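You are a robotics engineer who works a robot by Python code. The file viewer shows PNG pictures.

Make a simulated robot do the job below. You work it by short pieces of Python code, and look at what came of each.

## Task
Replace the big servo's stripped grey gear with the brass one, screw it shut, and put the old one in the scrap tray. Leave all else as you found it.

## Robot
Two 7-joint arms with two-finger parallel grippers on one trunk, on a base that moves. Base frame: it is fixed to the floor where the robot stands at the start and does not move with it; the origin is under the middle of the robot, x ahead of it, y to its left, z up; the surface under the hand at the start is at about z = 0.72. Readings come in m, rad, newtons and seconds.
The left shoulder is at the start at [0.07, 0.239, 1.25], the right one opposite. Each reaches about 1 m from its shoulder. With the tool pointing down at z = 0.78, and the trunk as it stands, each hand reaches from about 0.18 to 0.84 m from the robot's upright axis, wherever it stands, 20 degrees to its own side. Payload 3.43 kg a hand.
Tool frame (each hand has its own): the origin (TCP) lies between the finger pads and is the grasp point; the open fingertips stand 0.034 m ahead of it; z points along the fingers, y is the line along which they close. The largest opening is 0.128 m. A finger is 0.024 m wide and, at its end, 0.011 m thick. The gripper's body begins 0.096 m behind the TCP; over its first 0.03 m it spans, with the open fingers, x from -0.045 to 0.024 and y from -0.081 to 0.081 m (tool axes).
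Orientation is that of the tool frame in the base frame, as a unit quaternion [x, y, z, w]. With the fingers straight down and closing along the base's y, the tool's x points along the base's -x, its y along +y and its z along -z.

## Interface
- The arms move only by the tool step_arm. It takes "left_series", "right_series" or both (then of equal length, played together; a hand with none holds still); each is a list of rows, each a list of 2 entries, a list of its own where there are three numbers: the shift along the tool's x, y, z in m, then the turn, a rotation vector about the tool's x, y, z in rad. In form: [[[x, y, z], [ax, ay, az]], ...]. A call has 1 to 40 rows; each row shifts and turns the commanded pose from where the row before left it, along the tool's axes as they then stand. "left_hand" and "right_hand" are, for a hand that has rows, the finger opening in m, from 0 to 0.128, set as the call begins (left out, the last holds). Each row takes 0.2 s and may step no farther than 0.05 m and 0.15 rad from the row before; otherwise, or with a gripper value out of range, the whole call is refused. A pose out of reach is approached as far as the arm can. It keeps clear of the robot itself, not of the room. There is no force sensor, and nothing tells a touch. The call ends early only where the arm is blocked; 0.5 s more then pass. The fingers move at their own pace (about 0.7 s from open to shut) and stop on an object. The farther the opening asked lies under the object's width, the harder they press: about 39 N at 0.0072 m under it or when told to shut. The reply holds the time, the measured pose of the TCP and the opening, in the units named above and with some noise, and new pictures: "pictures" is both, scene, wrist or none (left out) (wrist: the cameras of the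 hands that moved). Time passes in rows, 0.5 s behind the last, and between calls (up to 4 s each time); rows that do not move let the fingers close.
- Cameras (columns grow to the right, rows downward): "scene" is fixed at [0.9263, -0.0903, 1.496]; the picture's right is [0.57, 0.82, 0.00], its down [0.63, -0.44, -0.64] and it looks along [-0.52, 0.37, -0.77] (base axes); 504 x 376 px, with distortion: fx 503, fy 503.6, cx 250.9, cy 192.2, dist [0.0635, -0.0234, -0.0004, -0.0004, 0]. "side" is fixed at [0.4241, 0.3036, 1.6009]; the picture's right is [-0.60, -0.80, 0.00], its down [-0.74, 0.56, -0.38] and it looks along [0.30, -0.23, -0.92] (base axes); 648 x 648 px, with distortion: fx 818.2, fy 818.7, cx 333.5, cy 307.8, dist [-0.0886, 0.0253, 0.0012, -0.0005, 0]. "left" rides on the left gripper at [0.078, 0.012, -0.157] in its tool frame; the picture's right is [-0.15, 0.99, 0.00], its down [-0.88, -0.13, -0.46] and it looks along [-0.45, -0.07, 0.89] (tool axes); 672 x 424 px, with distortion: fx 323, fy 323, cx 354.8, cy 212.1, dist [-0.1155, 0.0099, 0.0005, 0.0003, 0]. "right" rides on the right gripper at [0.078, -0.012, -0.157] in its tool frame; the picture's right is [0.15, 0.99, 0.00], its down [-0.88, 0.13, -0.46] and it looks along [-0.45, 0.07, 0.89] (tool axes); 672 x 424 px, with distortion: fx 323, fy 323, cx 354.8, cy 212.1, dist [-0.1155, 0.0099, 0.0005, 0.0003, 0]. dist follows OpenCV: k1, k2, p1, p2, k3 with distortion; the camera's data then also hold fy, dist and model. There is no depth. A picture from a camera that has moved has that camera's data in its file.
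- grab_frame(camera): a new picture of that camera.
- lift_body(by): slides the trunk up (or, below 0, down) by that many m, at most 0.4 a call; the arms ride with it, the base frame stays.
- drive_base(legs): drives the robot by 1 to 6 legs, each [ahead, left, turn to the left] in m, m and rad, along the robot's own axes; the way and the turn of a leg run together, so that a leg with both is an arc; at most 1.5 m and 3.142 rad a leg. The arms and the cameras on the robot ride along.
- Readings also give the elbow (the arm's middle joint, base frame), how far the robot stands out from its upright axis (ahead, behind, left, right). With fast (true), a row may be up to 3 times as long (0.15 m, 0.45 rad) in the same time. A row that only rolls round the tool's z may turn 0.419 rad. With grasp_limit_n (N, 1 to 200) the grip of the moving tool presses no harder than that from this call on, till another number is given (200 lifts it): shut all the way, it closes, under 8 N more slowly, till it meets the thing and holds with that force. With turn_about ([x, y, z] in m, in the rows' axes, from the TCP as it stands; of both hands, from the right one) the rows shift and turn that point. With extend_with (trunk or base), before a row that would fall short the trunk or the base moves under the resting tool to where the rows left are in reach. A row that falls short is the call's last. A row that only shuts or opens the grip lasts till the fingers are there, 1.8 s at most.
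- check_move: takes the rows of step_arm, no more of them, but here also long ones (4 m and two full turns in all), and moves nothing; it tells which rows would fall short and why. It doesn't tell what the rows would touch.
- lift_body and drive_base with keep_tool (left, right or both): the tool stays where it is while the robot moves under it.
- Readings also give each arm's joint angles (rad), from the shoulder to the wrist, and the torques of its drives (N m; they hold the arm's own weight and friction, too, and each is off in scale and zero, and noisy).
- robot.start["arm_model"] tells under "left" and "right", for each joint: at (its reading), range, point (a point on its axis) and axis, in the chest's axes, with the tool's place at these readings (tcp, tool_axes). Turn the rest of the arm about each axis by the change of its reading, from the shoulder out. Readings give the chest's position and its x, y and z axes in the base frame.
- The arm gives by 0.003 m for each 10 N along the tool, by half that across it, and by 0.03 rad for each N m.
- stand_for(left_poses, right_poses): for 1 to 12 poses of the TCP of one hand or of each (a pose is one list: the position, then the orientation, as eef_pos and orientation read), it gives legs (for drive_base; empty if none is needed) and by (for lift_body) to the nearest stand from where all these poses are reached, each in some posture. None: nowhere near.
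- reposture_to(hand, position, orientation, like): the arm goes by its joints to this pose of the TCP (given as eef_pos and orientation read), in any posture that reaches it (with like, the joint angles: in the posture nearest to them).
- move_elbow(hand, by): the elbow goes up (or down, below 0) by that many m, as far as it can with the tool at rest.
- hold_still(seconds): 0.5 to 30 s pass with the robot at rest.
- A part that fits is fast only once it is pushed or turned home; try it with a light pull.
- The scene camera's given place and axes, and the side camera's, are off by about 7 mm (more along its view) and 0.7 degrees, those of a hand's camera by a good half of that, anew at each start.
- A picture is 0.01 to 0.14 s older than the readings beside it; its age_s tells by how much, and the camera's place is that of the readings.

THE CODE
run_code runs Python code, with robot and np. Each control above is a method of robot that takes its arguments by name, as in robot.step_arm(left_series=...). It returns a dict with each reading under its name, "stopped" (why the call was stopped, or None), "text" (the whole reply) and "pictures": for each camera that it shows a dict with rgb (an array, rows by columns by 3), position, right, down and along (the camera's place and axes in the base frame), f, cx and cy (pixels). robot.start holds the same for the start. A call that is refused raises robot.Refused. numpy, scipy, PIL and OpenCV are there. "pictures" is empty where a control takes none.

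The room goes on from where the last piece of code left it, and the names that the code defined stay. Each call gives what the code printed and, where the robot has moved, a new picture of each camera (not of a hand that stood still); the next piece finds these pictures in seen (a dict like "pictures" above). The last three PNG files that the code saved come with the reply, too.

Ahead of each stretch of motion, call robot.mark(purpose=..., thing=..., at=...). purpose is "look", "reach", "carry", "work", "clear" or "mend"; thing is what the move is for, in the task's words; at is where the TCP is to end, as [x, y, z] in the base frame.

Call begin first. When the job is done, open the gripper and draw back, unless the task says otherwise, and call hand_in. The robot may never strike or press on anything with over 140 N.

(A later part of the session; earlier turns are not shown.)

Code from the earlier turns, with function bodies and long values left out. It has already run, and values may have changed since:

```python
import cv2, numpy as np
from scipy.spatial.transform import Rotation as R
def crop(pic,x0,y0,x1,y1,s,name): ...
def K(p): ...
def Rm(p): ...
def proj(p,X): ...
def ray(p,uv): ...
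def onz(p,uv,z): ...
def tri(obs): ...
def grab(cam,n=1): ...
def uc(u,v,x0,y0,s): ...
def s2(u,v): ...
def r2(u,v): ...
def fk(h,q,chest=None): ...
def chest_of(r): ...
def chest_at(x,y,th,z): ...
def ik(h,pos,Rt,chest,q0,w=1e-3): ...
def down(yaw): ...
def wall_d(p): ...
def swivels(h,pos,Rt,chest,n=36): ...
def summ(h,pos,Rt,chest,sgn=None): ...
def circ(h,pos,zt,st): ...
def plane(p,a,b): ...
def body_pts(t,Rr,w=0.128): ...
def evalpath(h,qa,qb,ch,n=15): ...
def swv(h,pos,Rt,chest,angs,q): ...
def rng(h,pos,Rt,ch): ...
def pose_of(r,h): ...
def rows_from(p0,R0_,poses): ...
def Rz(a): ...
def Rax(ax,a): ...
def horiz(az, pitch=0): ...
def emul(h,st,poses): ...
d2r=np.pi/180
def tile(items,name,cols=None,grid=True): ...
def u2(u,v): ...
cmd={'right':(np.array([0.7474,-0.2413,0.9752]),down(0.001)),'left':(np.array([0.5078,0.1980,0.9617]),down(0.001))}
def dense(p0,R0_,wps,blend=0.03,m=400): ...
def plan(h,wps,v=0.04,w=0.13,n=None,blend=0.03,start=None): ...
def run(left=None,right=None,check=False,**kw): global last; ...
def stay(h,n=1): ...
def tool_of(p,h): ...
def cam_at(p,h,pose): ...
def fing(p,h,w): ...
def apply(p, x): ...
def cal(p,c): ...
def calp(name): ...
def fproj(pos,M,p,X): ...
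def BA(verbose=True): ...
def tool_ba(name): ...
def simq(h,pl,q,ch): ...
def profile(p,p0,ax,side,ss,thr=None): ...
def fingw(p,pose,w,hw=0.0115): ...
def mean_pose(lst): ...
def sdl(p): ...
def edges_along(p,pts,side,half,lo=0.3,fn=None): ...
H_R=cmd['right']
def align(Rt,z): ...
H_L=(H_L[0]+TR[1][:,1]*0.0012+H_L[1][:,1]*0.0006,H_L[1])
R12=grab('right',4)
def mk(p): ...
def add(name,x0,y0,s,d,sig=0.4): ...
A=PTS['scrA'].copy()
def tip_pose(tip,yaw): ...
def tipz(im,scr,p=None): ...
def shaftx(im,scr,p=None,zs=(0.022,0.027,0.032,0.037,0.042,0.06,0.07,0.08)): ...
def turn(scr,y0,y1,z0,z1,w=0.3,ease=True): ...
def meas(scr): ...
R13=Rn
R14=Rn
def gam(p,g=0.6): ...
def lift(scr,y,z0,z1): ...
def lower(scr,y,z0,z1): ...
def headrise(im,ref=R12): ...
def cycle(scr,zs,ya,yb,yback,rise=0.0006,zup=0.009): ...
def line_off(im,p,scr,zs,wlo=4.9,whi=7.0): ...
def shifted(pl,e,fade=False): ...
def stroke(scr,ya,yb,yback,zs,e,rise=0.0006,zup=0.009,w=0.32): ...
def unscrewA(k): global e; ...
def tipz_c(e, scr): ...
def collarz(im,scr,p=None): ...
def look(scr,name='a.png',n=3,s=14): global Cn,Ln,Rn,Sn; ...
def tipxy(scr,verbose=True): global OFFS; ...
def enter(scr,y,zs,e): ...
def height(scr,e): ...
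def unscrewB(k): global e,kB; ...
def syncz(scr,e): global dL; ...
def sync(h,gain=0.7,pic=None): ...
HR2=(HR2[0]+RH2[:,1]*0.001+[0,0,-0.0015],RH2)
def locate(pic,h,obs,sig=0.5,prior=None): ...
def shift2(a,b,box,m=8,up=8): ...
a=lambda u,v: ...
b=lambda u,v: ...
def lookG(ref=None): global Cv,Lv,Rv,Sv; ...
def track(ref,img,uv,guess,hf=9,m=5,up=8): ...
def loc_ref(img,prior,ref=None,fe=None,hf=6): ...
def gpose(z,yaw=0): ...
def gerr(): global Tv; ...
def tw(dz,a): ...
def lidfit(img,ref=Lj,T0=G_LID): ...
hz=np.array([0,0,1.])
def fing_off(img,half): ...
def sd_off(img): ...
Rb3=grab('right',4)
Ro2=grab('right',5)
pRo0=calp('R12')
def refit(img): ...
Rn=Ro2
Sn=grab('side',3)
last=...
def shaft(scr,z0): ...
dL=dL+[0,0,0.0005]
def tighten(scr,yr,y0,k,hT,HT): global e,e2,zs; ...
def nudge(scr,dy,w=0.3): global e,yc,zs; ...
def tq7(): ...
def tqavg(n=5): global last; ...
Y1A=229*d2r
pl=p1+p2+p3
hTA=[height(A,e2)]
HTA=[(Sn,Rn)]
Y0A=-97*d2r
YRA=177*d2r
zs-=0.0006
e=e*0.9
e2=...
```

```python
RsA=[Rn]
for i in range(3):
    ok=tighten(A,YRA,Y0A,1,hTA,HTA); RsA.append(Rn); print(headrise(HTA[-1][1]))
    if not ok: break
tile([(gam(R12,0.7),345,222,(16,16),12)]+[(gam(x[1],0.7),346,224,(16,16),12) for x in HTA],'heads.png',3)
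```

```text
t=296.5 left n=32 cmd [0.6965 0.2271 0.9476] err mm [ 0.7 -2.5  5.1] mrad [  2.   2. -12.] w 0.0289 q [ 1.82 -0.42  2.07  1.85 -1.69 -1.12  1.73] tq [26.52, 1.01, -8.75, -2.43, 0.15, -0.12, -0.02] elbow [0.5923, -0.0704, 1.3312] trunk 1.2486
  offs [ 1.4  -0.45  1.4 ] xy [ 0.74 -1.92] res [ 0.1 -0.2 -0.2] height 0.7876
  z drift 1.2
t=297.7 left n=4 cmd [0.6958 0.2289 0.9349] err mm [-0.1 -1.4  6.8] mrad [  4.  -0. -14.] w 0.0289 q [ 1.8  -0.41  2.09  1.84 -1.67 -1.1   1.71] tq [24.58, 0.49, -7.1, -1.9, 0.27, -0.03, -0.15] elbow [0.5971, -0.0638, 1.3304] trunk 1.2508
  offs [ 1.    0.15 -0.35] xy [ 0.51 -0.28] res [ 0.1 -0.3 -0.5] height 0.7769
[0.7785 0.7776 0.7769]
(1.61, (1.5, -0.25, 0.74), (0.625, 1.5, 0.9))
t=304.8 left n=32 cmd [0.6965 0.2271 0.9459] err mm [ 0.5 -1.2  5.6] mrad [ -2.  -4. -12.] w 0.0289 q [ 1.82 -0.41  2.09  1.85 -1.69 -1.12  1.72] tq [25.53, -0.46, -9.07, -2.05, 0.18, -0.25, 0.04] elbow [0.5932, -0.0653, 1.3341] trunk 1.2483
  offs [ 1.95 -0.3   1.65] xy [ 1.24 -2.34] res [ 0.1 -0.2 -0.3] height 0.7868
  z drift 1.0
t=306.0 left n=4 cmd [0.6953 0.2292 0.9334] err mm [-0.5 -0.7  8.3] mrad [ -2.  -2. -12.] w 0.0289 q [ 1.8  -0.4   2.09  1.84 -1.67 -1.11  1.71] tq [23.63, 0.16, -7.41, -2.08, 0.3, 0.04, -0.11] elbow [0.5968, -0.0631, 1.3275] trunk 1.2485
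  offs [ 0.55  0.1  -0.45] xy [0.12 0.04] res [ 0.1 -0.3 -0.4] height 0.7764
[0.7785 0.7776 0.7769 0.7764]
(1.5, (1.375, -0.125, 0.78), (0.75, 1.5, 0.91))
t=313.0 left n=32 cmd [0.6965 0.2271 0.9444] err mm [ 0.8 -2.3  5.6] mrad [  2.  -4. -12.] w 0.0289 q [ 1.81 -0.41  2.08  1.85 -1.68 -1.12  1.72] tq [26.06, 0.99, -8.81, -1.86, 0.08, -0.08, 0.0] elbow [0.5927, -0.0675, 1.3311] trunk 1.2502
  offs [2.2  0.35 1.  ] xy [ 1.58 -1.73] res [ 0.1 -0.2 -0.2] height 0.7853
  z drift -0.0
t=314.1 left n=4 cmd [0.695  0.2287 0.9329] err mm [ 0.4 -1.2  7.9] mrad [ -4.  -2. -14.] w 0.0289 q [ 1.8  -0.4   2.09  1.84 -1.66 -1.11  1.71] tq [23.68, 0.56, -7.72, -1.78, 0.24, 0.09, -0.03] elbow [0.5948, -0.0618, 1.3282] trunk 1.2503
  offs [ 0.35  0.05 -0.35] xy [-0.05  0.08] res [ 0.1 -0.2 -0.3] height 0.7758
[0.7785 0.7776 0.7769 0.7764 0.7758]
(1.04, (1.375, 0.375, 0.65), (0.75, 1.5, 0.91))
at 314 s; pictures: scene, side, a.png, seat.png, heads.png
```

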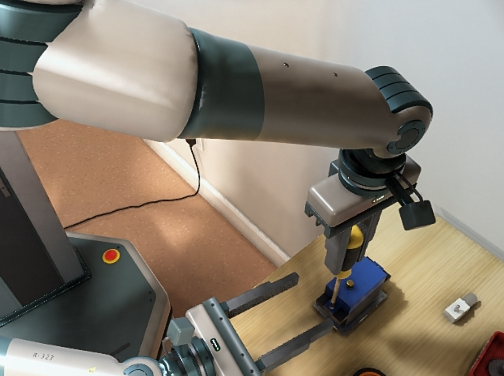

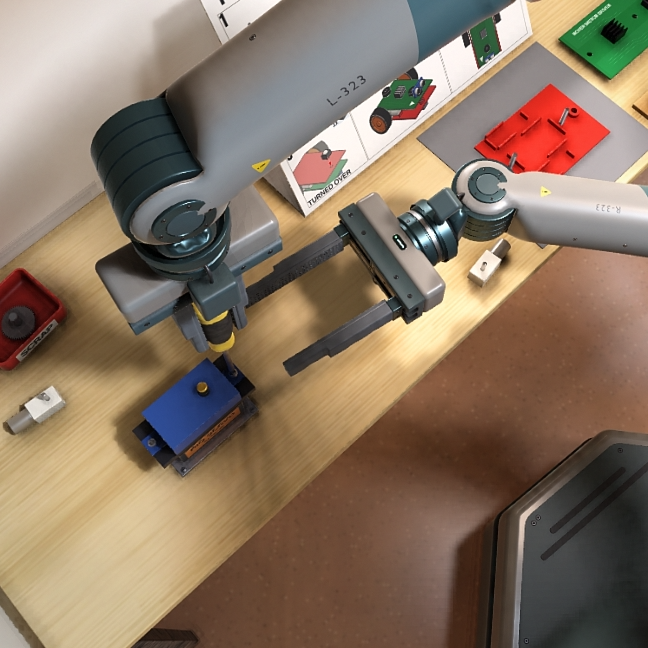

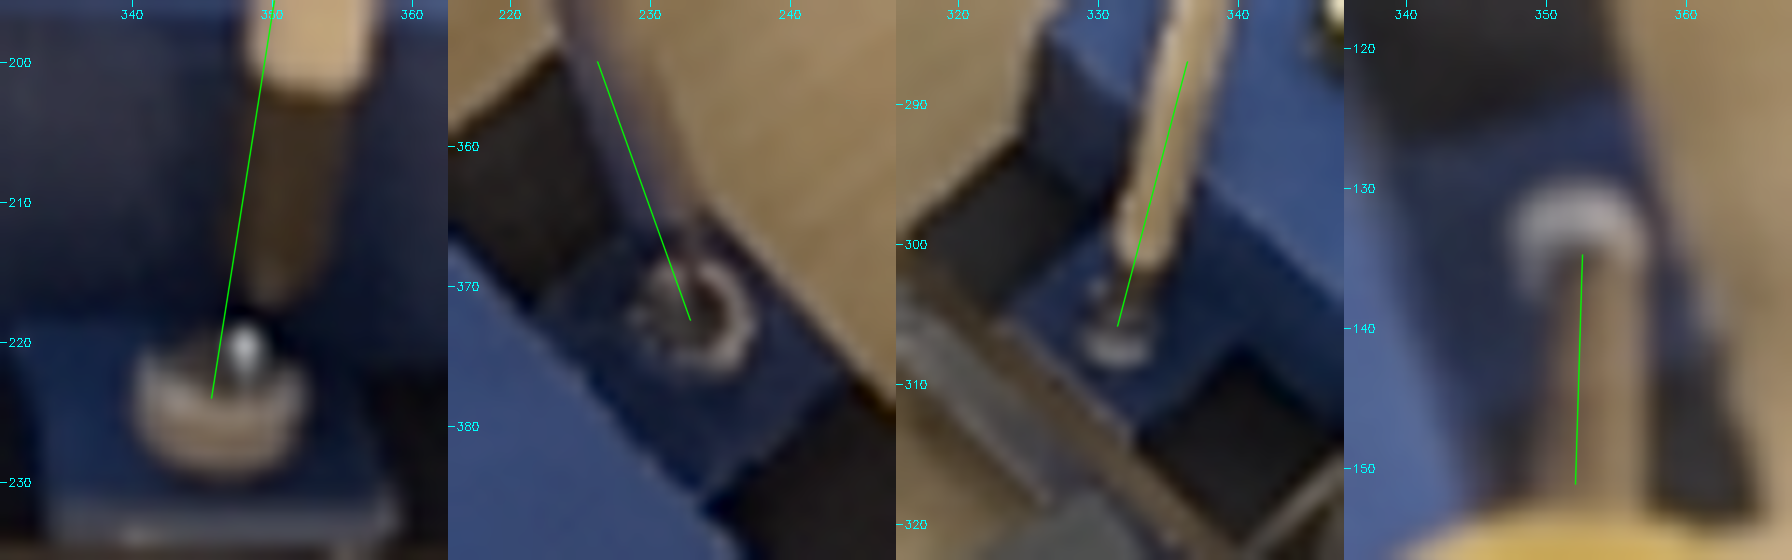

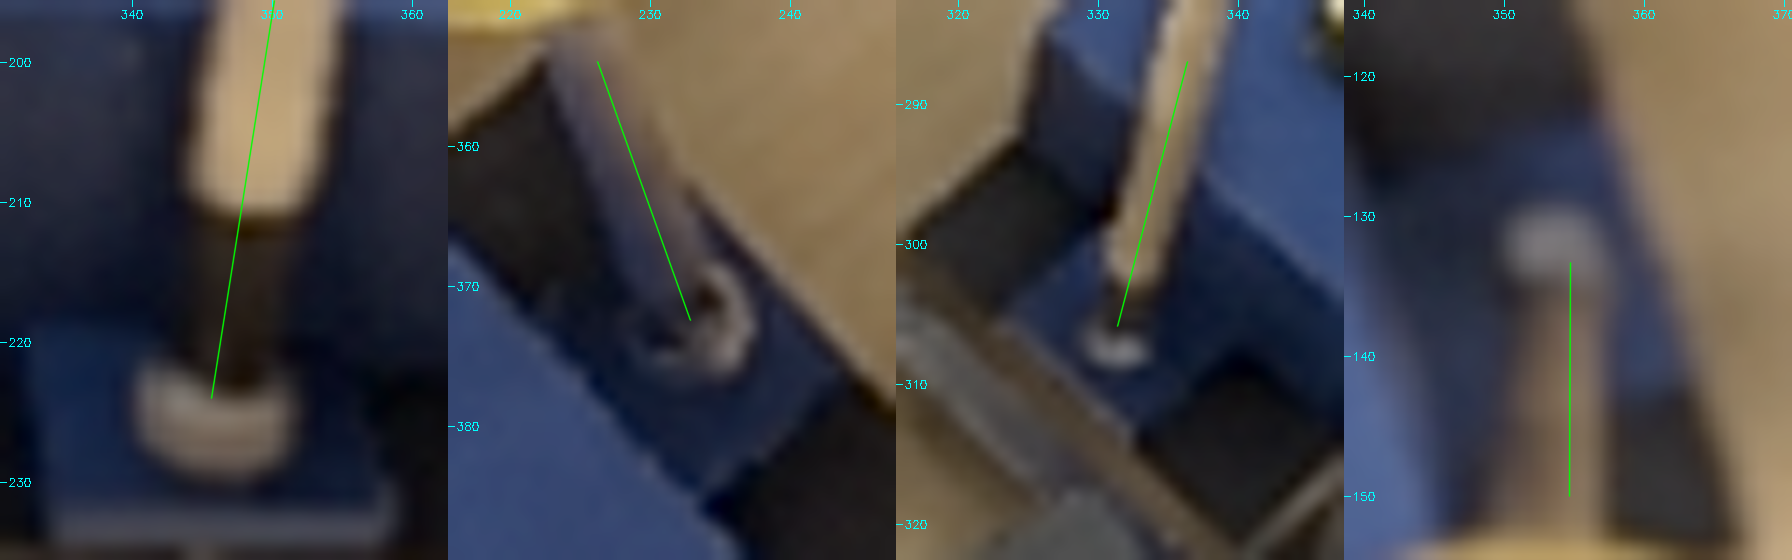

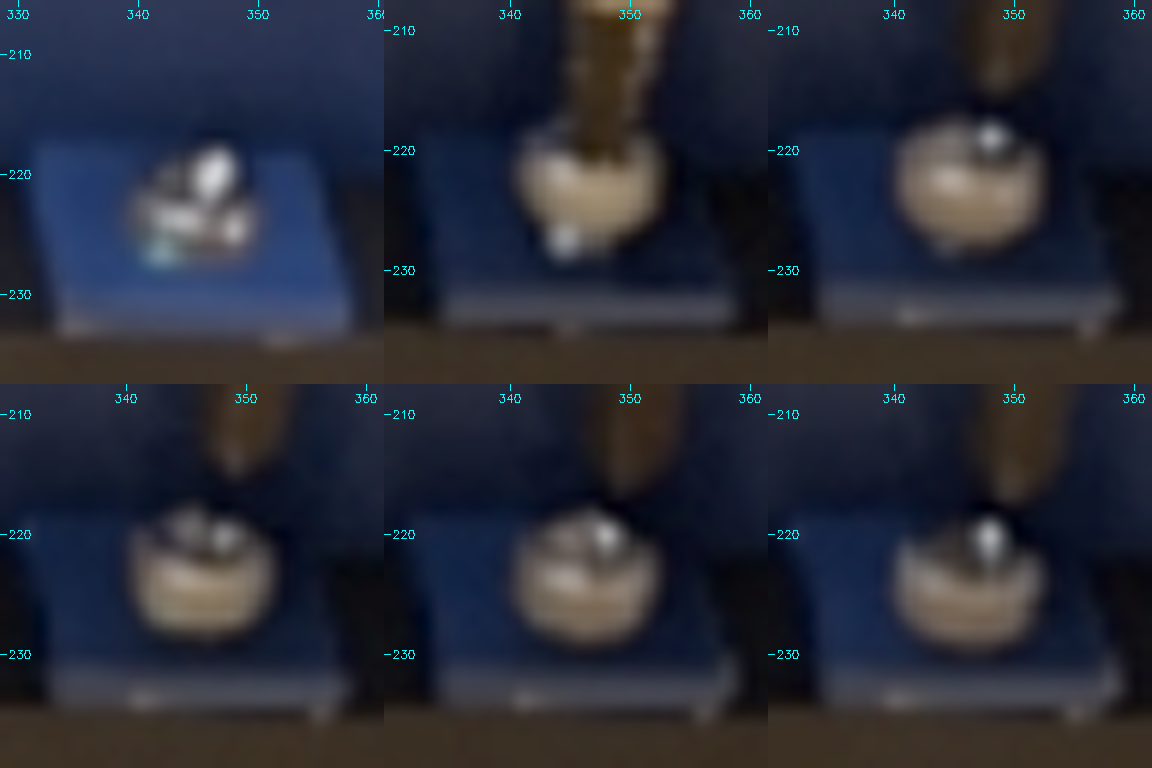

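```python
yc=YRA
def depthA():
    im=grab('right',5); b=shift2(RsA[0],im,(296,240,380,274),m=3,up=16); h_=shift2(RsA[0],im,(338,223,355,231),m=4,up=16)
    d=round((tipz(im,A)-tipz(RsA[0],A))*1000+b[1]*0.92,2); print('   depth vs 1st: bit',d,'head',round(-(h_[1]-b[1])*0.92,2),h_[2],'ref',b); return im
for x in RsA: print(round((tipz(x,A)-tipz(RsA[0],A))*1000,2),shift2(RsA[0],x,(296,240,380,274),m=3,up=16),shift2(RsA[0],x,(338,223,355,231),m=4,up=16))
nudge(A,274*d2r,w=0.3); RsA.append(depthA())
```

```text
0.0 [0. 0. 1.] [0. 0. 1.]
-0.3 [0.3125 0.     0.99  ] [0.4375 0.3125 0.95  ]
-1.0 [0.0625 0.     0.99  ] [0.     0.8125 0.94  ]
-1.6 [0. 0. 1.] [-0.5     1.1875  0.94  ]
t=318.0 left n=17 cmd [0.6953 0.2284 0.9324] err mm [ 0.3 -1.3  7.9] mrad [  0.   0. -15.] w 0.0289 q [ 2.   -0.25  2.4   1.84 -1.88 -0.81 -3.  ] tq [24.1, 0.01, -5.37, -2.0, 0.09, 0.14, 0.02] elbow [0.5903, -0.0062, 1.4046] trunk 1.2506
  offs [0.4 0.  0. ] xy [-0.01 -0.18] res [ 0.  -0.1 -0.2] height 0.7752
   yaw -97 tq 0.02
   depth vs 1st: bit -2.41 head -1.72 0.89 ref [ 0.0625 -0.125   0.95  ]
at 318 s; pictures: scene, left, side, a.png
```

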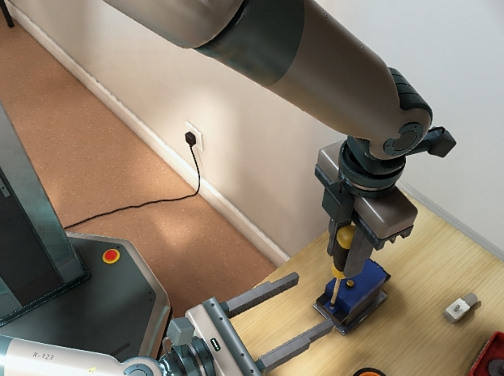

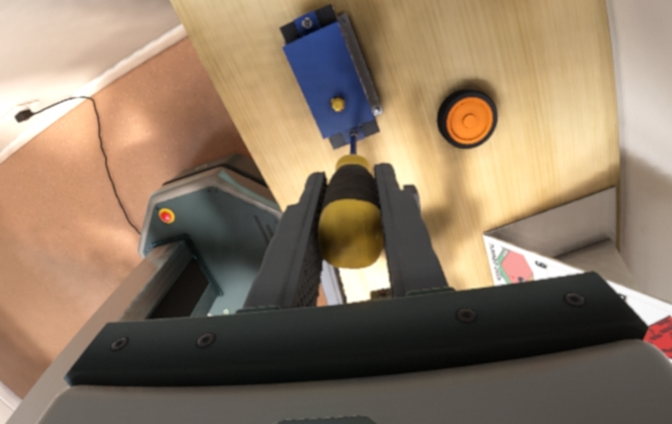

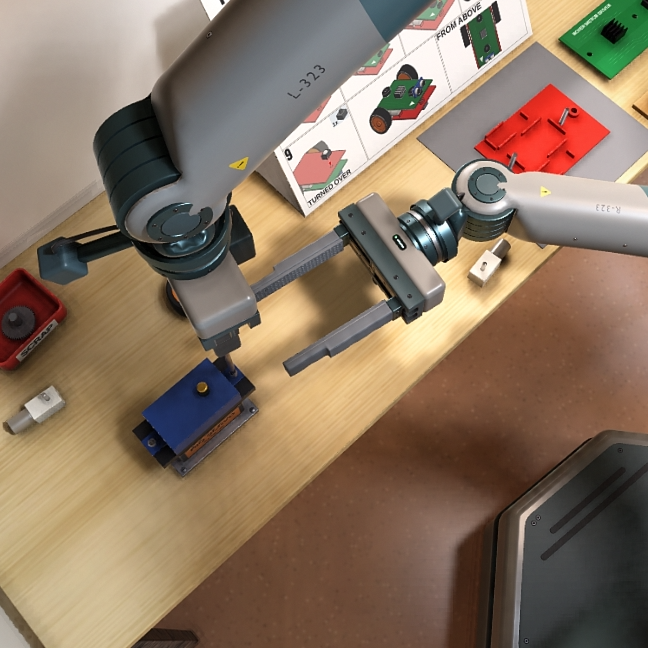

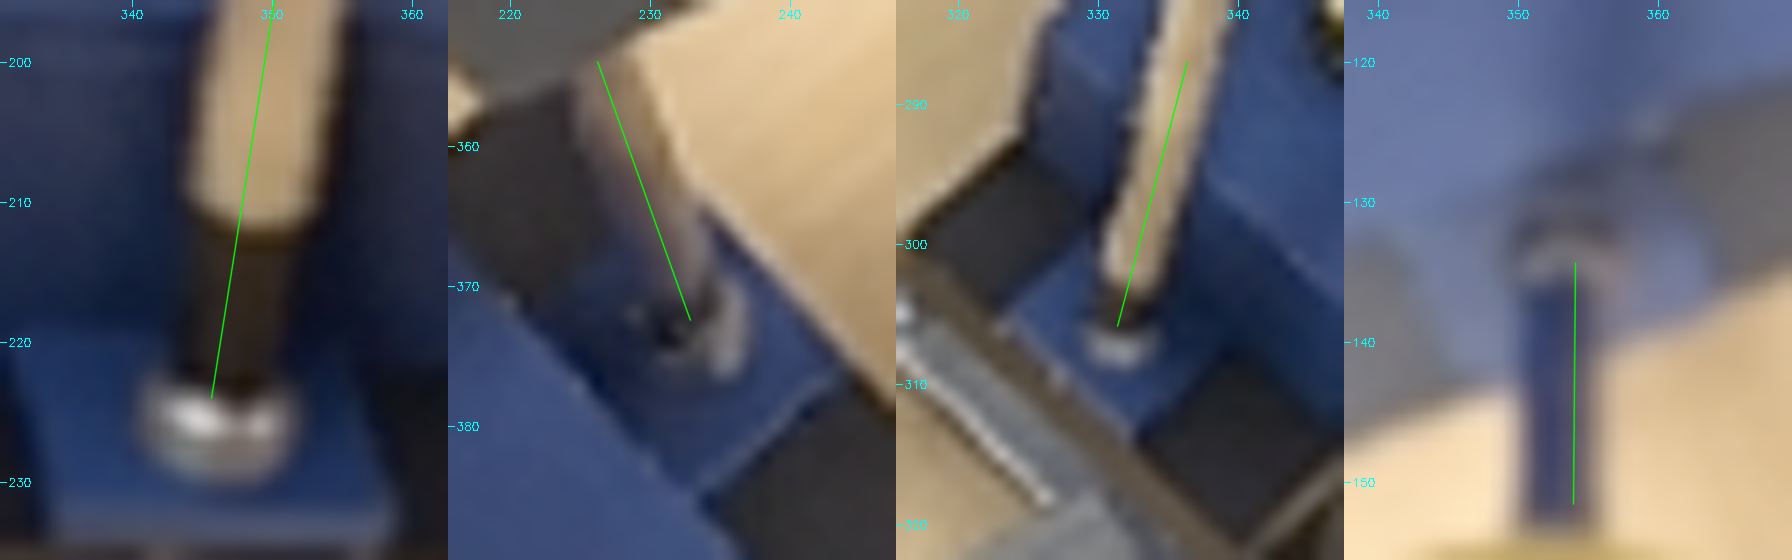

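```python
yr=87*d2r
run(left=shifted(lift(A,yc,zs,zs+0.012),e)+turn(A,yc,yr,zs+0.012,zs+0.012,w=0.41)); yc=yr
look(A); e=tipxy(A); HTA.append((Sn,Rn)); print(headrise(Rn)); syncz(A,e); e=e*0.9
if np.linalg.norm(e)<0.003:
    e2=enter(A,yr,zs,e); hTA.append(height(A,e2)); print(np.round(hTA,4)); RsA.append(depthA())
    if np.linalg.norm(e2)<0.001 and hTA[-1]<0.7758:
        for dy in (36,15,15,15,12):
            nudge(A,dy*d2r,w=0.2); RsA.append(depthA())
            if tq7()<-0.14 or last['left_width']>0.0292: break
```

```text
t=321.0 left n=12 cmd [0.6965 0.2271 0.9444] err mm [ 0.  -0.9  5.4] mrad [ -1.   1. -14.] w 0.0289 q [ 1.84 -0.4   2.12  1.85 -1.71 -1.08  0.16] tq [25.67, -0.37, -8.63, -2.53, 0.11, -0.13, 0.08] elbow [0.595, -0.0603, 1.3423] trunk 1.2504
  offs [ 1.15 -0.3   0.85] xy [ 0.56 -1.35] res [ 0.1 -0.2 -0.3] height 0.7862
(0.23, (0.0, 1.25, 0.67), (0.75, 1.5, 0.92))
  z drift 0.9
t=322.0 left n=4 cmd [0.696  0.2283 0.9315] err mm [ 0.3 -1.4  9. ] mrad [  4.   1. -17.] w 0.0289 q [ 1.82 -0.39  2.13  1.84 -1.69 -1.07  0.15] tq [23.45, 0.25, -6.43, -1.71, 0.27, 0.03, 0.01] elbow [0.5998, -0.0592, 1.3349] trunk 1.2506
  offs [ 0.65  0.   -0.2 ] xy [ 0.19 -0.23] res [ 0.1 -0.3 -0.4] height 0.7752
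[0.7785 0.7776 0.7769 0.7764 0.7758 0.7752]
   depth vs 1st: bit -2.4 head -1.55 0.92 ref [0. 0. 1.]
t=323.5 left n=5 cmd [0.6961 0.2281 0.9314] err mm [-0.1 -1.4  9. ] mrad [ 4. -0. -3.] w 0.0289 q [ 1.84 -0.38  2.16  1.84 -1.71 -1.04 -0.47] tq [22.62, -0.18, -6.68, -2.2, 0.29, -0.28, -0.04] elbow [0.5966, -0.0557, 1.3433] trunk 1.2485
  offs [ 0.65  0.   -0.15] xy [ 0.19 -0.26] res [ 0.1 -0.3 -0.3] height 0.7753
   yaw 51 tq -0.04
   depth vs 1st: bit -2.3 head -1.55 0.92 ref [0.0625 0.     0.99  ]
t=324.7 left n=3 cmd [0.6961 0.2279 0.9314] err mm [-0.1 -1.1  9. ] mrad [  3.  -1. -11.] w 0.0289 q [ 1.85 -0.38  2.17  1.84 -1.71 -1.03 -0.73] tq [24.02, 0.1, -5.48, -2.37, 0.54, -0.52, 0.06] elbow [0.5978, -0.0515, 1.3467] trunk 1.2509
  offs [ 0.8  -0.05 -0.1 ] xy [ 0.3  -0.41] res [ 0.1 -0.3 -0.4] height 0.7752
   yaw 36 tq 0.06
   depth vs 1st: bit -2.3 head -1.55 0.92 ref [0.125 0.    0.99 ]
t=325.8 left n=3 cmd [0.6962 0.2278 0.9314] err mm [ 0.6 -0.9  9.2] mrad [ 3.  7. -9.] w 0.0289 q [ 1.87 -0.36  2.19  1.83 -1.74 -1.01 -0.97] tq [23.34, -0.78, -6.44, -3.06, 0.59, -0.27, -0.09] elbow [0.596, -0.0479, 1.3528] trunk 1.2501
  offs [ 0.9   0.15 -0.3 ] xy [ 0.43 -0.24] res [ 0.1 -0.3 -0.4] height 0.7751
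   yaw 21 tq -0.09
   depth vs 1st: bit -2.36 head -1.55 0.92 ref [ 0.     -0.0625  0.99  ]
t=326.9 left n=3 cmd [0.6963 0.2276 0.9313] err mm [-0.7 -1.3  8.5] mrad [ 4.  2. -5.] w 0.0289 q [ 1.87 -0.36  2.2   1.84 -1.74 -1.   -1.24] tq [24.68, -0.31, -5.51, -2.7, 0.73, -0.1, -0.16] elbow [0.5946, -0.0471, 1.3527] trunk 1.2501
  offs [ 0.85  0.05 -0.1 ] xy [ 0.37 -0.39] res [ 0.1 -0.3 -0.4] height 0.7751
   yaw 6 tq -0.16
   depth vs 1st: bit -2.36 head -1.61 0.92 ref [ 0.0625 -0.0625  0.99  ]
at 327 s; pictures: scene, left, side, seat.png, a.png
```

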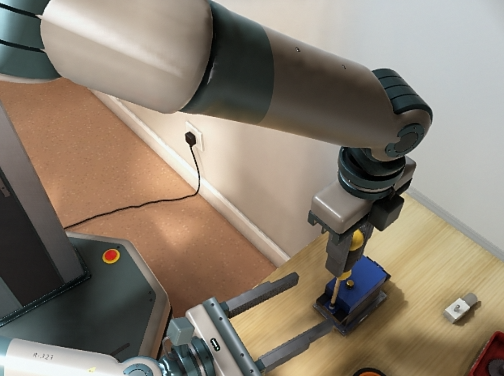

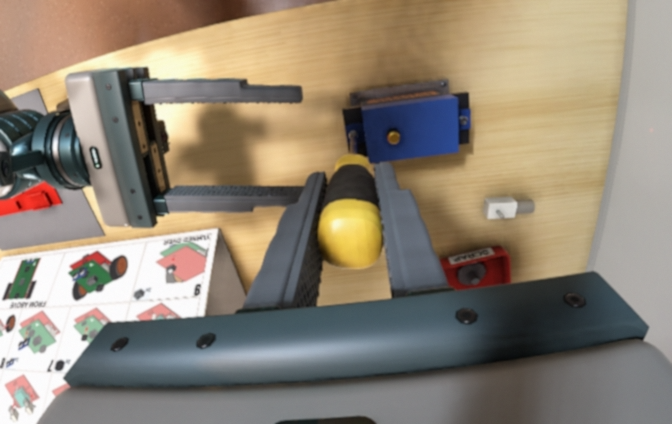

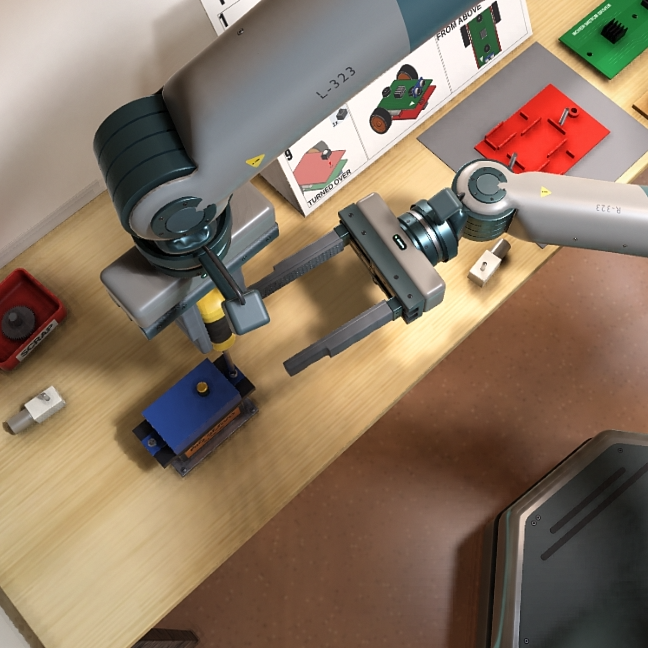

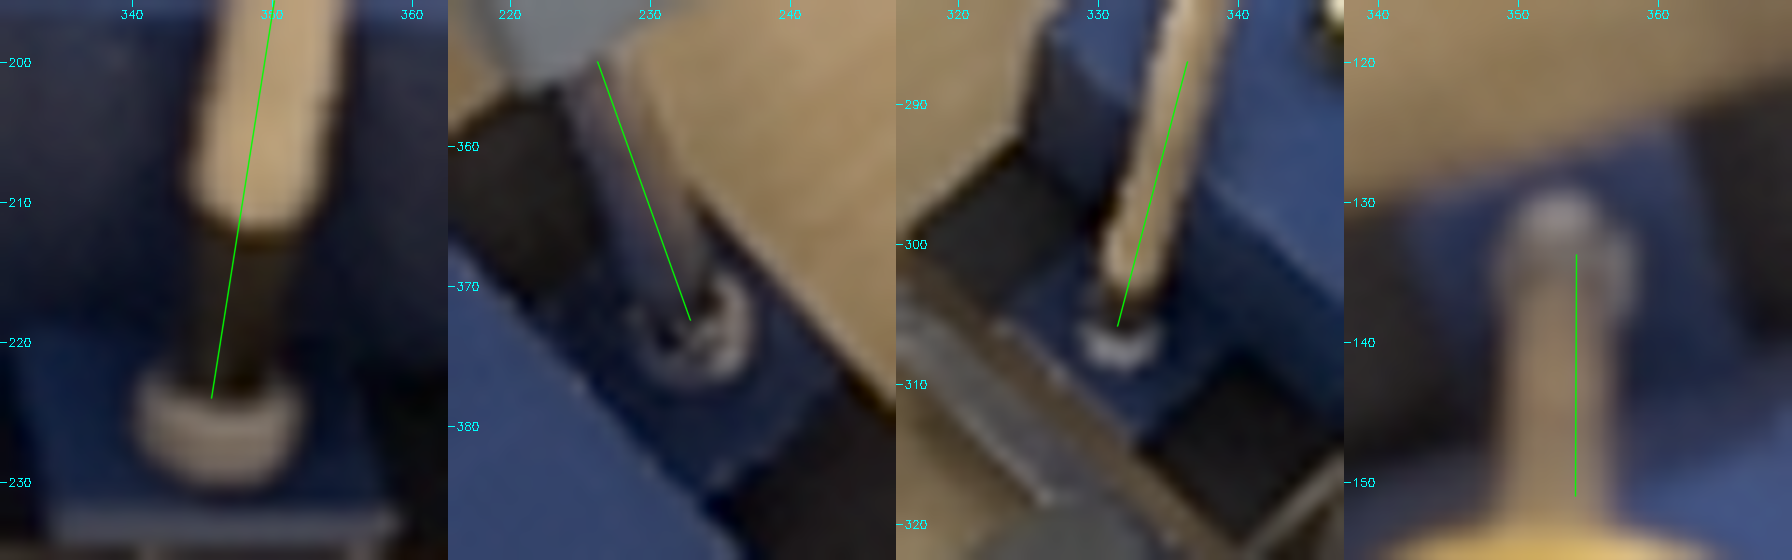

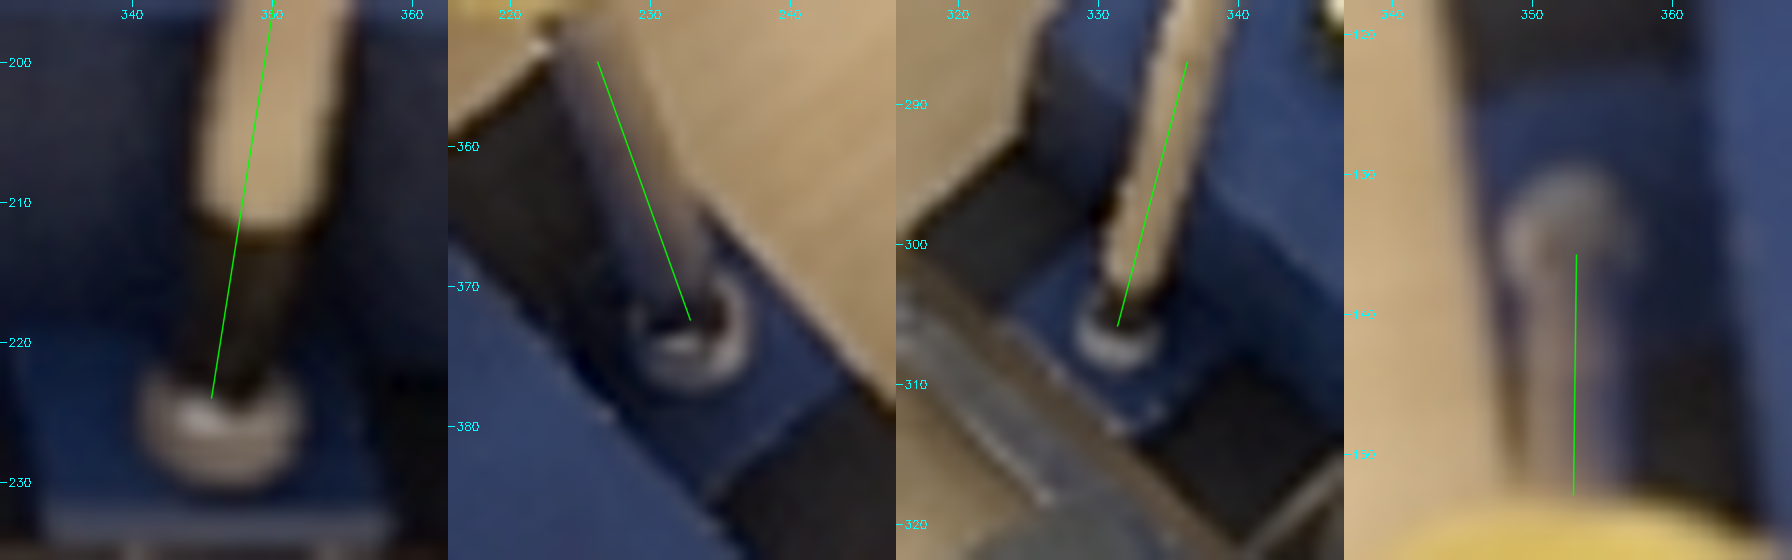

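```python
nudge(A,9*d2r,w=0.15); RsA.append(depthA())
# re-base the tracked command on the readings' free-air offset
cmd['left']=(cmd['left'][0]+np.array([0.0004,-0.0013,0.0055+0.0008]),R.from_rotvec([0.001,0,-0.012]).as_matrix()@cmd['left'][1])
sync('right')
c=cmd['left']; HL3=(np.array([0.6980,0.2275,0.9797]),down(-5*d2r))
plL=plan('left',[(c[0]+0.014*hz,c[1]),HL3],v=0.012,blend=0.005)
plR=plan('right',[(HR2[0]+HR2[1]@np.array([0,0,-0.03])+[0,0,-0.012],HR2[1]),HR2],v=0.028)
plR=stay('right',1)+plR
print(np.round([p for p,_ in plL],3),np.round([p for p,_ in plR],3)); print(run(left=plL,right=plR,check=True))
print(np.round(H_R[0],4),np.round(H_L[0],4),np.round(R.from_matrix(H_R[1]@HR2[1].T).as_rotvec()*1000))
```

```text
t=327.8 left n=3 cmd [0.6963 0.2275 0.9313] err mm [-1.1  0.5  9.4] mrad [-2.  2. -4.] w 0.0289 q [ 1.89 -0.35  2.23  1.84 -1.76 -0.98 -1.39] tq [24.12, 0.62, -5.63, -2.76, 0.55, -0.23, -0.09] elbow [0.5955, -0.0411, 1.3594] trunk 1.2488
  offs [ 0.9   0.15 -0.3 ] xy [ 0.43 -0.24] res [ 0.1 -0.3 -0.4] height 0.7751
   yaw -3 tq -0.09
   depth vs 1st: bit -2.4 head -1.61 0.91 ref [0.125 0.    0.98 ]
  sync right [-1.6  0.6 -0.1] [ 5. -2.  3.]
[[0.697 0.226 0.942]
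 [0.697 0.226 0.95 ]
 [0.697 0.227 0.96 ]
 [0.698 0.227 0.97 ]
 [0.698 0.227 0.977]
 [0.698 0.228 0.98 ]] [[0.688 0.152 0.835]
 [0.689 0.154 0.845]
 [0.69  0.159 0.864]
 [0.691 0.164 0.888]
 [0.692 0.169 0.912]
 [0.694 0.175 0.935]
 [0.696 0.189 0.956]
 [0.697 0.203 0.963]
 [0.697 0.209 0.965]]
every row is in reach
[0.6955 0.2077 0.9667] [0.6991 0.228  0.981 ] [-14.   1.   0.]
at 328 s; pictures: scene, left, side, a.png
```

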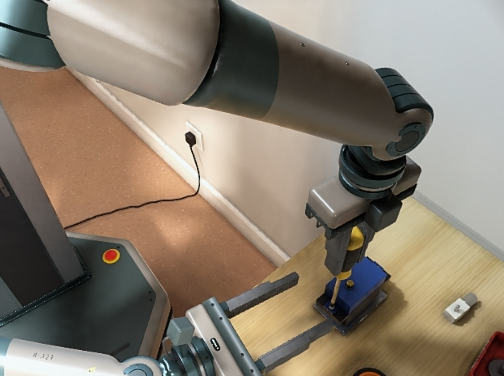

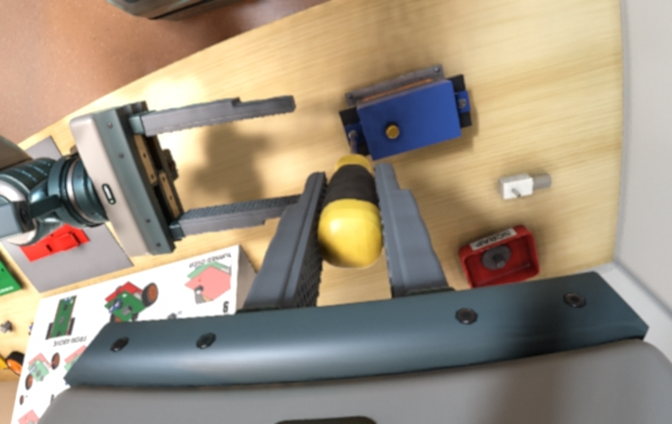

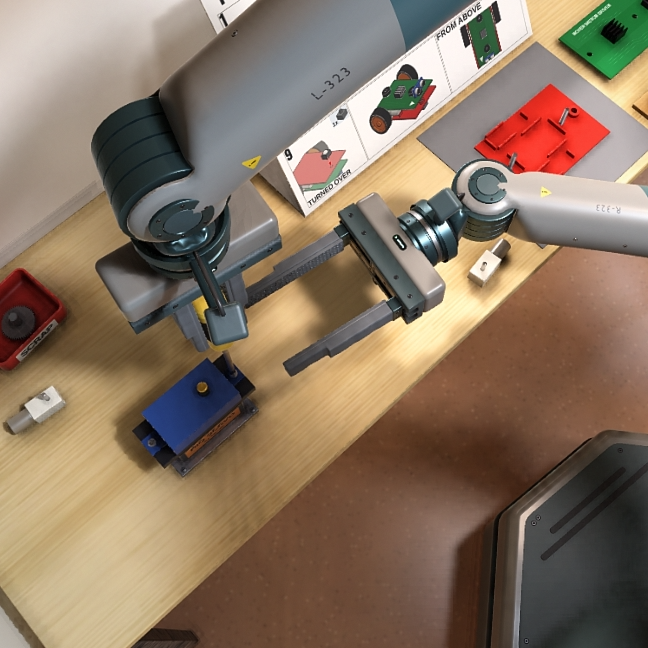

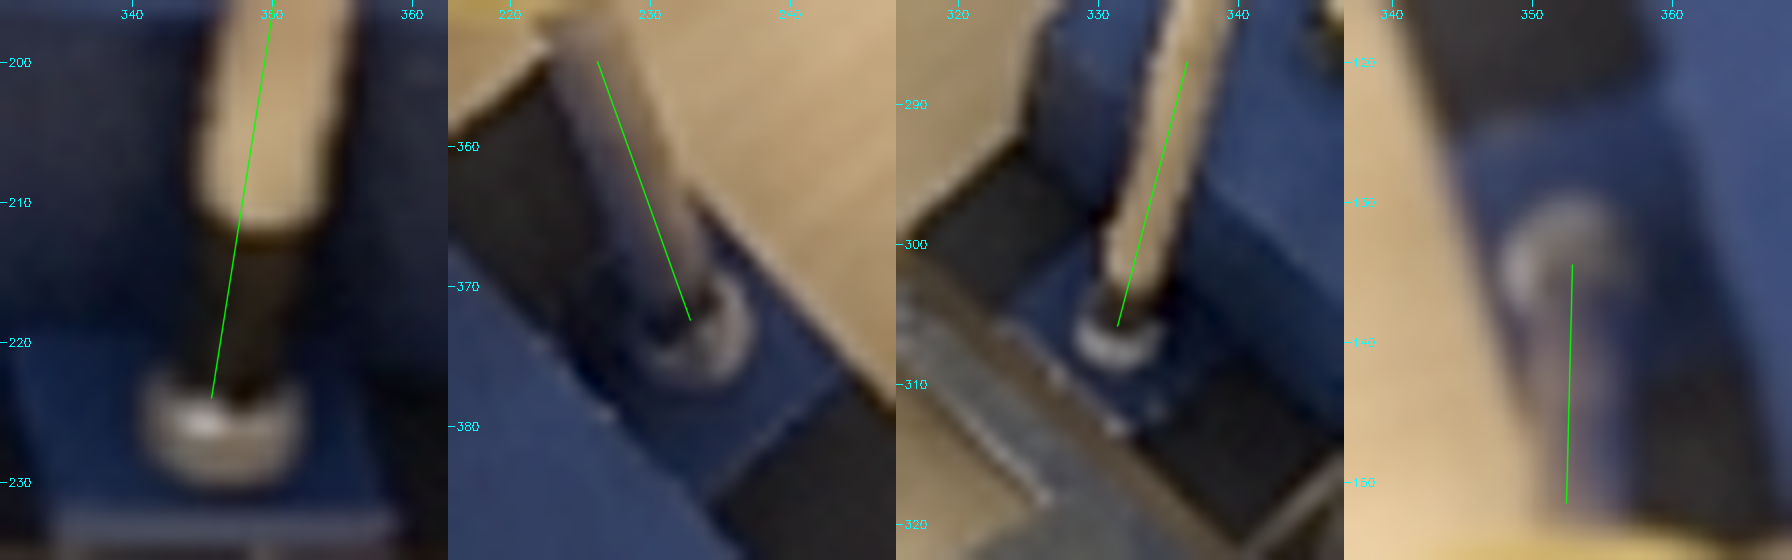

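```python
Rnow=RsA[-1]
for nm_ in ['R13','R14','R15']:
    im=globals()[nm_]; s1=shift2(im,Rnow,(326,230,364,240),m=4,up=16); s2=shift2(im,Rnow,(340,203,354,216),m=4,up=16); s3=shift2(im,Rnow,(337,224,353,231),m=4,up=16); s4=shift2(im,Rnow,(305,190,335,202),m=4,up=16)
    print(nm_,round(tipz(im,A,pRo0),4),'tab',s1,'lid edge',s4,'bit',s2,'head',s3)
print(round(tipz(Rnow,A),4))
tile([(gam(R12,0.7),345,220,(16,18),14),(gam(R13,0.7),345,220,(16,18),14),(gam(R14,0.7),345,220,(16,18),14),(gam(Rnow,0.7),346,222,(16,18),14)],'b.png')
```

```text
R13 0.7773 tab [0.5625 2.5    0.85  ] lid edge [0.8125 1.25   0.95  ] bit [1.3125 3.25   0.98  ] head [1.1875 4.     0.72  ]
R14 0.7763 tab [0.75  2.375 0.93 ] lid edge [0.9375 1.8125 0.99  ] bit [1.8125 2.25   0.99  ] head [1.5625 2.5    0.88  ]
R15 0.7767 tab [0.6875 2.125  0.94  ] lid edge [0.6875 1.6875 0.99  ] bit [1.375  2.4375 0.96  ] head [1.125 2.5   0.96 ]
0.7752
at 328 s; pictures: b.png
```

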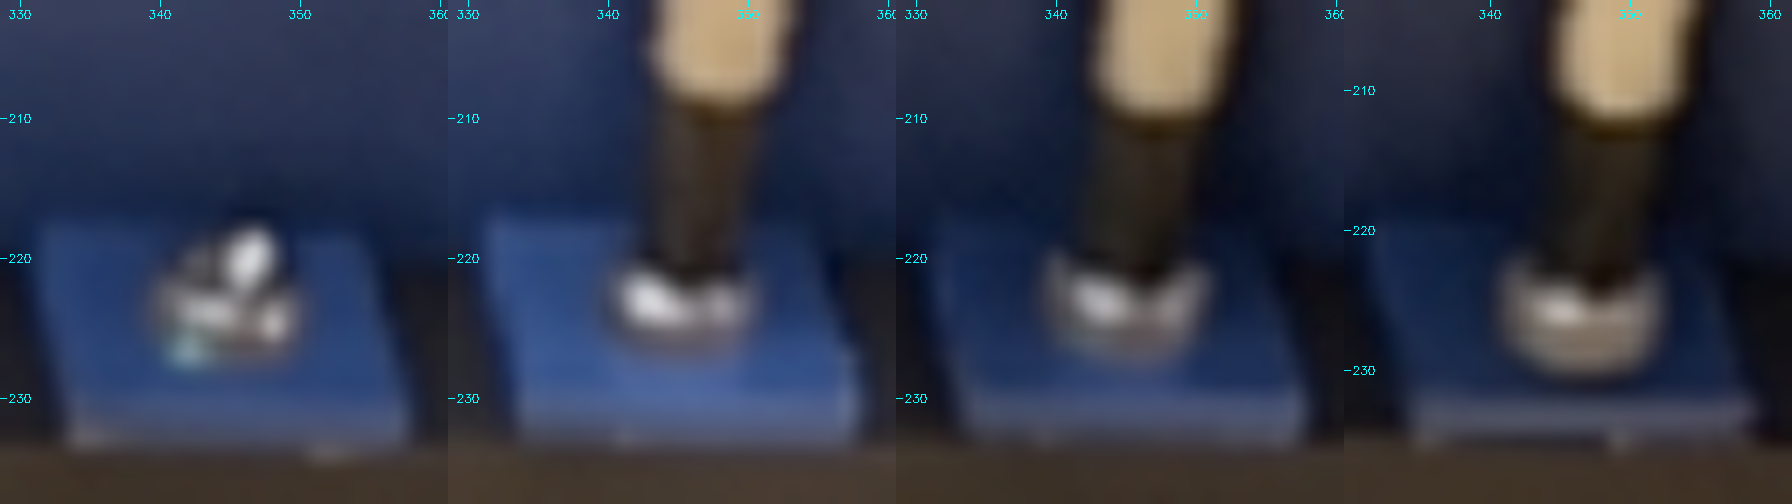

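```python
Rq_=grab('right',8)
import matplotlib; 
```

```text
Traceback (most recent call last):
  File "code117", line 2, in <module>
    import matplotlib;
    ^^^^^^^^^^^^^^^^^
ModuleNotFoundError: No module named 'matplotlib'
at 328 s; pictures: none, as the robot has not moved
```

```python
Rq_=grab('right',8)
for nm_,im in (('R12',R12),('R14',R14),('Ro2',Ro2),('now',Rq_)):
    du=0 if nm_[1]=='1' else 1
    g=im['rgb'].astype(float)
    print(nm_,'tab B',np.round(g[228:240,336+du:354+du,2].mean(1)).astype(int),'R',np.round(g[228:246,336+du:354+du,0].mean(1)).astype(int))
for nm_,box in dict(lidtop=(316,190,336,201),lidfar=(305,148,335,160),lidright=(362,185,380,202),lidbot=(316,214,330,225),flange=(314,230,330,246),flange2=(360,228,378,248),base=(296,255,380,274)).items():
    print(nm_,shift2(R12,Rq_,box,m=4,up=16),shift2(R14,Rq_,box,m=4,up=16))
tile([(gam(R12,0.7),345,215,(42,35),10),(gam(Rq_,0.7),346,217,(42,35),10)],'b.png')
```

```text
R12 tab B [84 86 90 85 74 58 36 22 20 19 18 18] R [28 25 32 38 42 44 38 34 34 34 34 33 33 32 33 31 18 13]
R14 tab B [66 71 79 76 60 41 25 20 18 18 17 18] R [22 23 35 42 40 36 32 33 33 33 32 32 32 32 30 21 14 12]
Ro2 tab B [95 93 96 99 99 93 76 46 31 24 22 21] R [44 31 27 30 39 48 47 36 36 38 38 38 37 37 37 37 36 25]
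now tab B [50 48 38 34 48 64 56 32 23 19 18 18] R [47 38 21 12 25 44 43 31 33 35 36 36 35 35 35 35 34 24]
lidtop [4.     1.1875 0.92  ] [4.     2.0625 0.95  ]
lidfar [0.8125 1.8125 0.98  ] [0.9375 2.375  0.99  ]
lidright [0.25   0.8125 0.95  ] [0.625  2.0625 0.98  ]
lidbot [0.875 1.5   0.94 ] [0.875  2.1875 0.96  ]
flange [1.4375 1.875  0.92  ] [1.875  2.4375 0.97  ]
flange2 [1.1875 1.6875 0.96  ] [1.3125 2.25   0.99  ]
base [0.9375 1.75   0.93  ] [1.0625 2.375  0.97  ]
at 328 s; pictures: b.png
```

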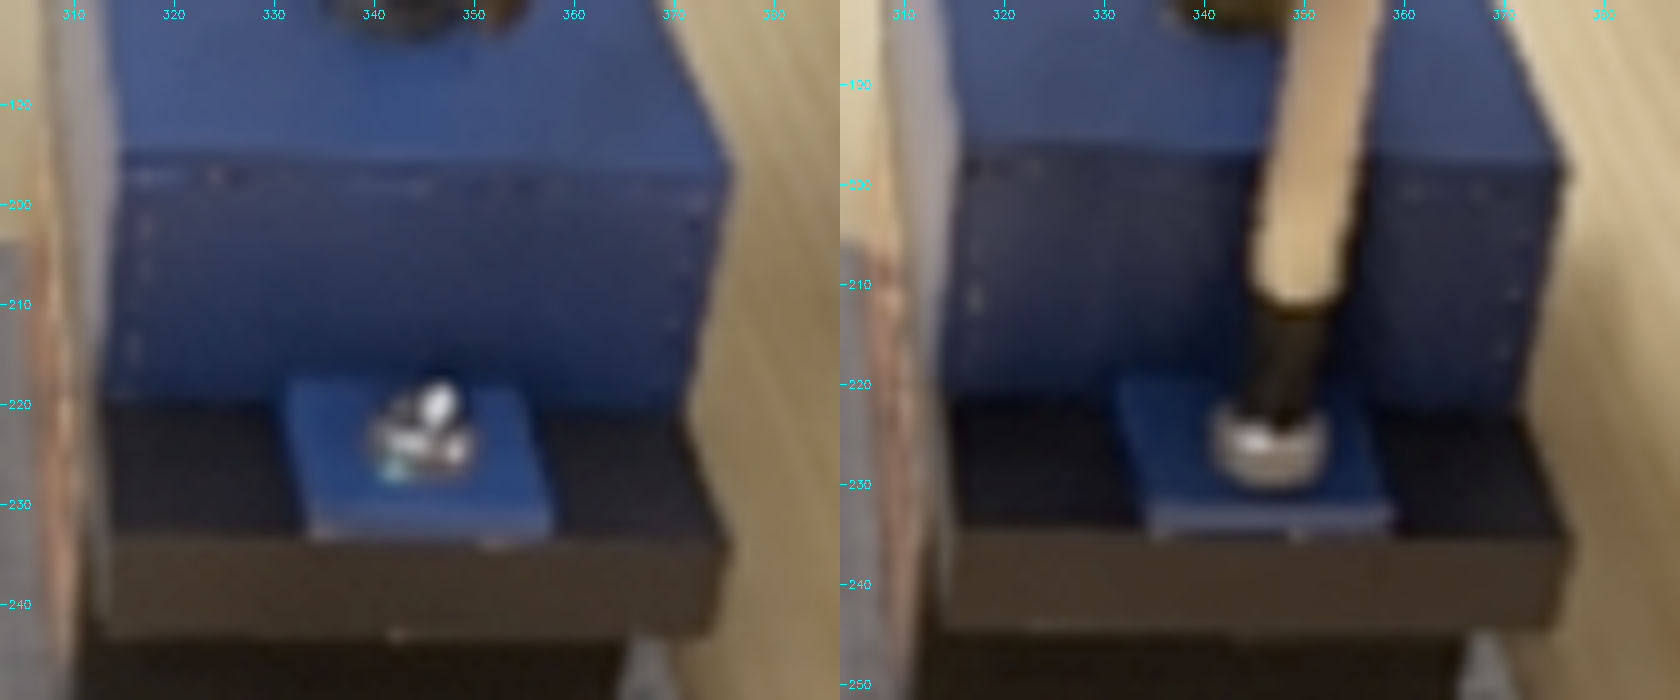

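```python
robot.mark(purpose='carry',thing='screwdriver',at=[float(x) for x in HL3[0]])
run(left=plL,right=plR)
Rc1=grab('right',4); Lc1=grab('left',3)
print(np.round(fing_off(Rc1,0.0146),2)); print('finger vs Rb3',shift2(Rb3,Rc1,(335,150,385,250)),'collar',shift2(Rb3,Rc1,(322,244,368,272)))
tile([(Rb3,355,160,(100,120),3),(Rc1,355,160,(100,120),3),(Lc1,345,190,(100,120),3)],'a.png',cols=3)
```

```text
t=330.1 left n=9 cmd [0.698  0.2275 0.9797] err mm [ 0.8  0.9 -0.1] mrad [0. 4. 1.] w 0.0289 q [ 1.95 -0.37  2.19  1.85 -1.82 -1.03 -1.4 ] tq [25.87, -0.24, -8.67, -2.93, 0.13, -0.19, 0.06] elbow [0.5856, -0.0491, 1.3829] trunk 1.2501
t=330.1 right n=9 cmd [0.6973 0.2085 0.9647] err mm [ 1. -0.  1.] mrad [-5. -2.  3.] w 0.0754 q [ 0.66 -0.19 -0.9   1.25 -1.63  0.61 -1.06] tq [19.83, -11.07, 3.8, 8.59, 0.41, -0.52, -0.11] elbow [0.4685, -0.2923, 0.9378] trunk 1.2501
[[-15.4    9.9   25.3   -2.75]
 [-15.1    9.5   24.6   -2.8 ]
 [-15.3   10.1   25.4   -2.6 ]
 [ -7.5   10.2   17.7    1.35]]
finger vs Rb3 [-7.375 -1.5    0.43 ] collar [-4.75 -1.25  0.97]
at 330 s; pictures: scene, right, left, side, a.png
```

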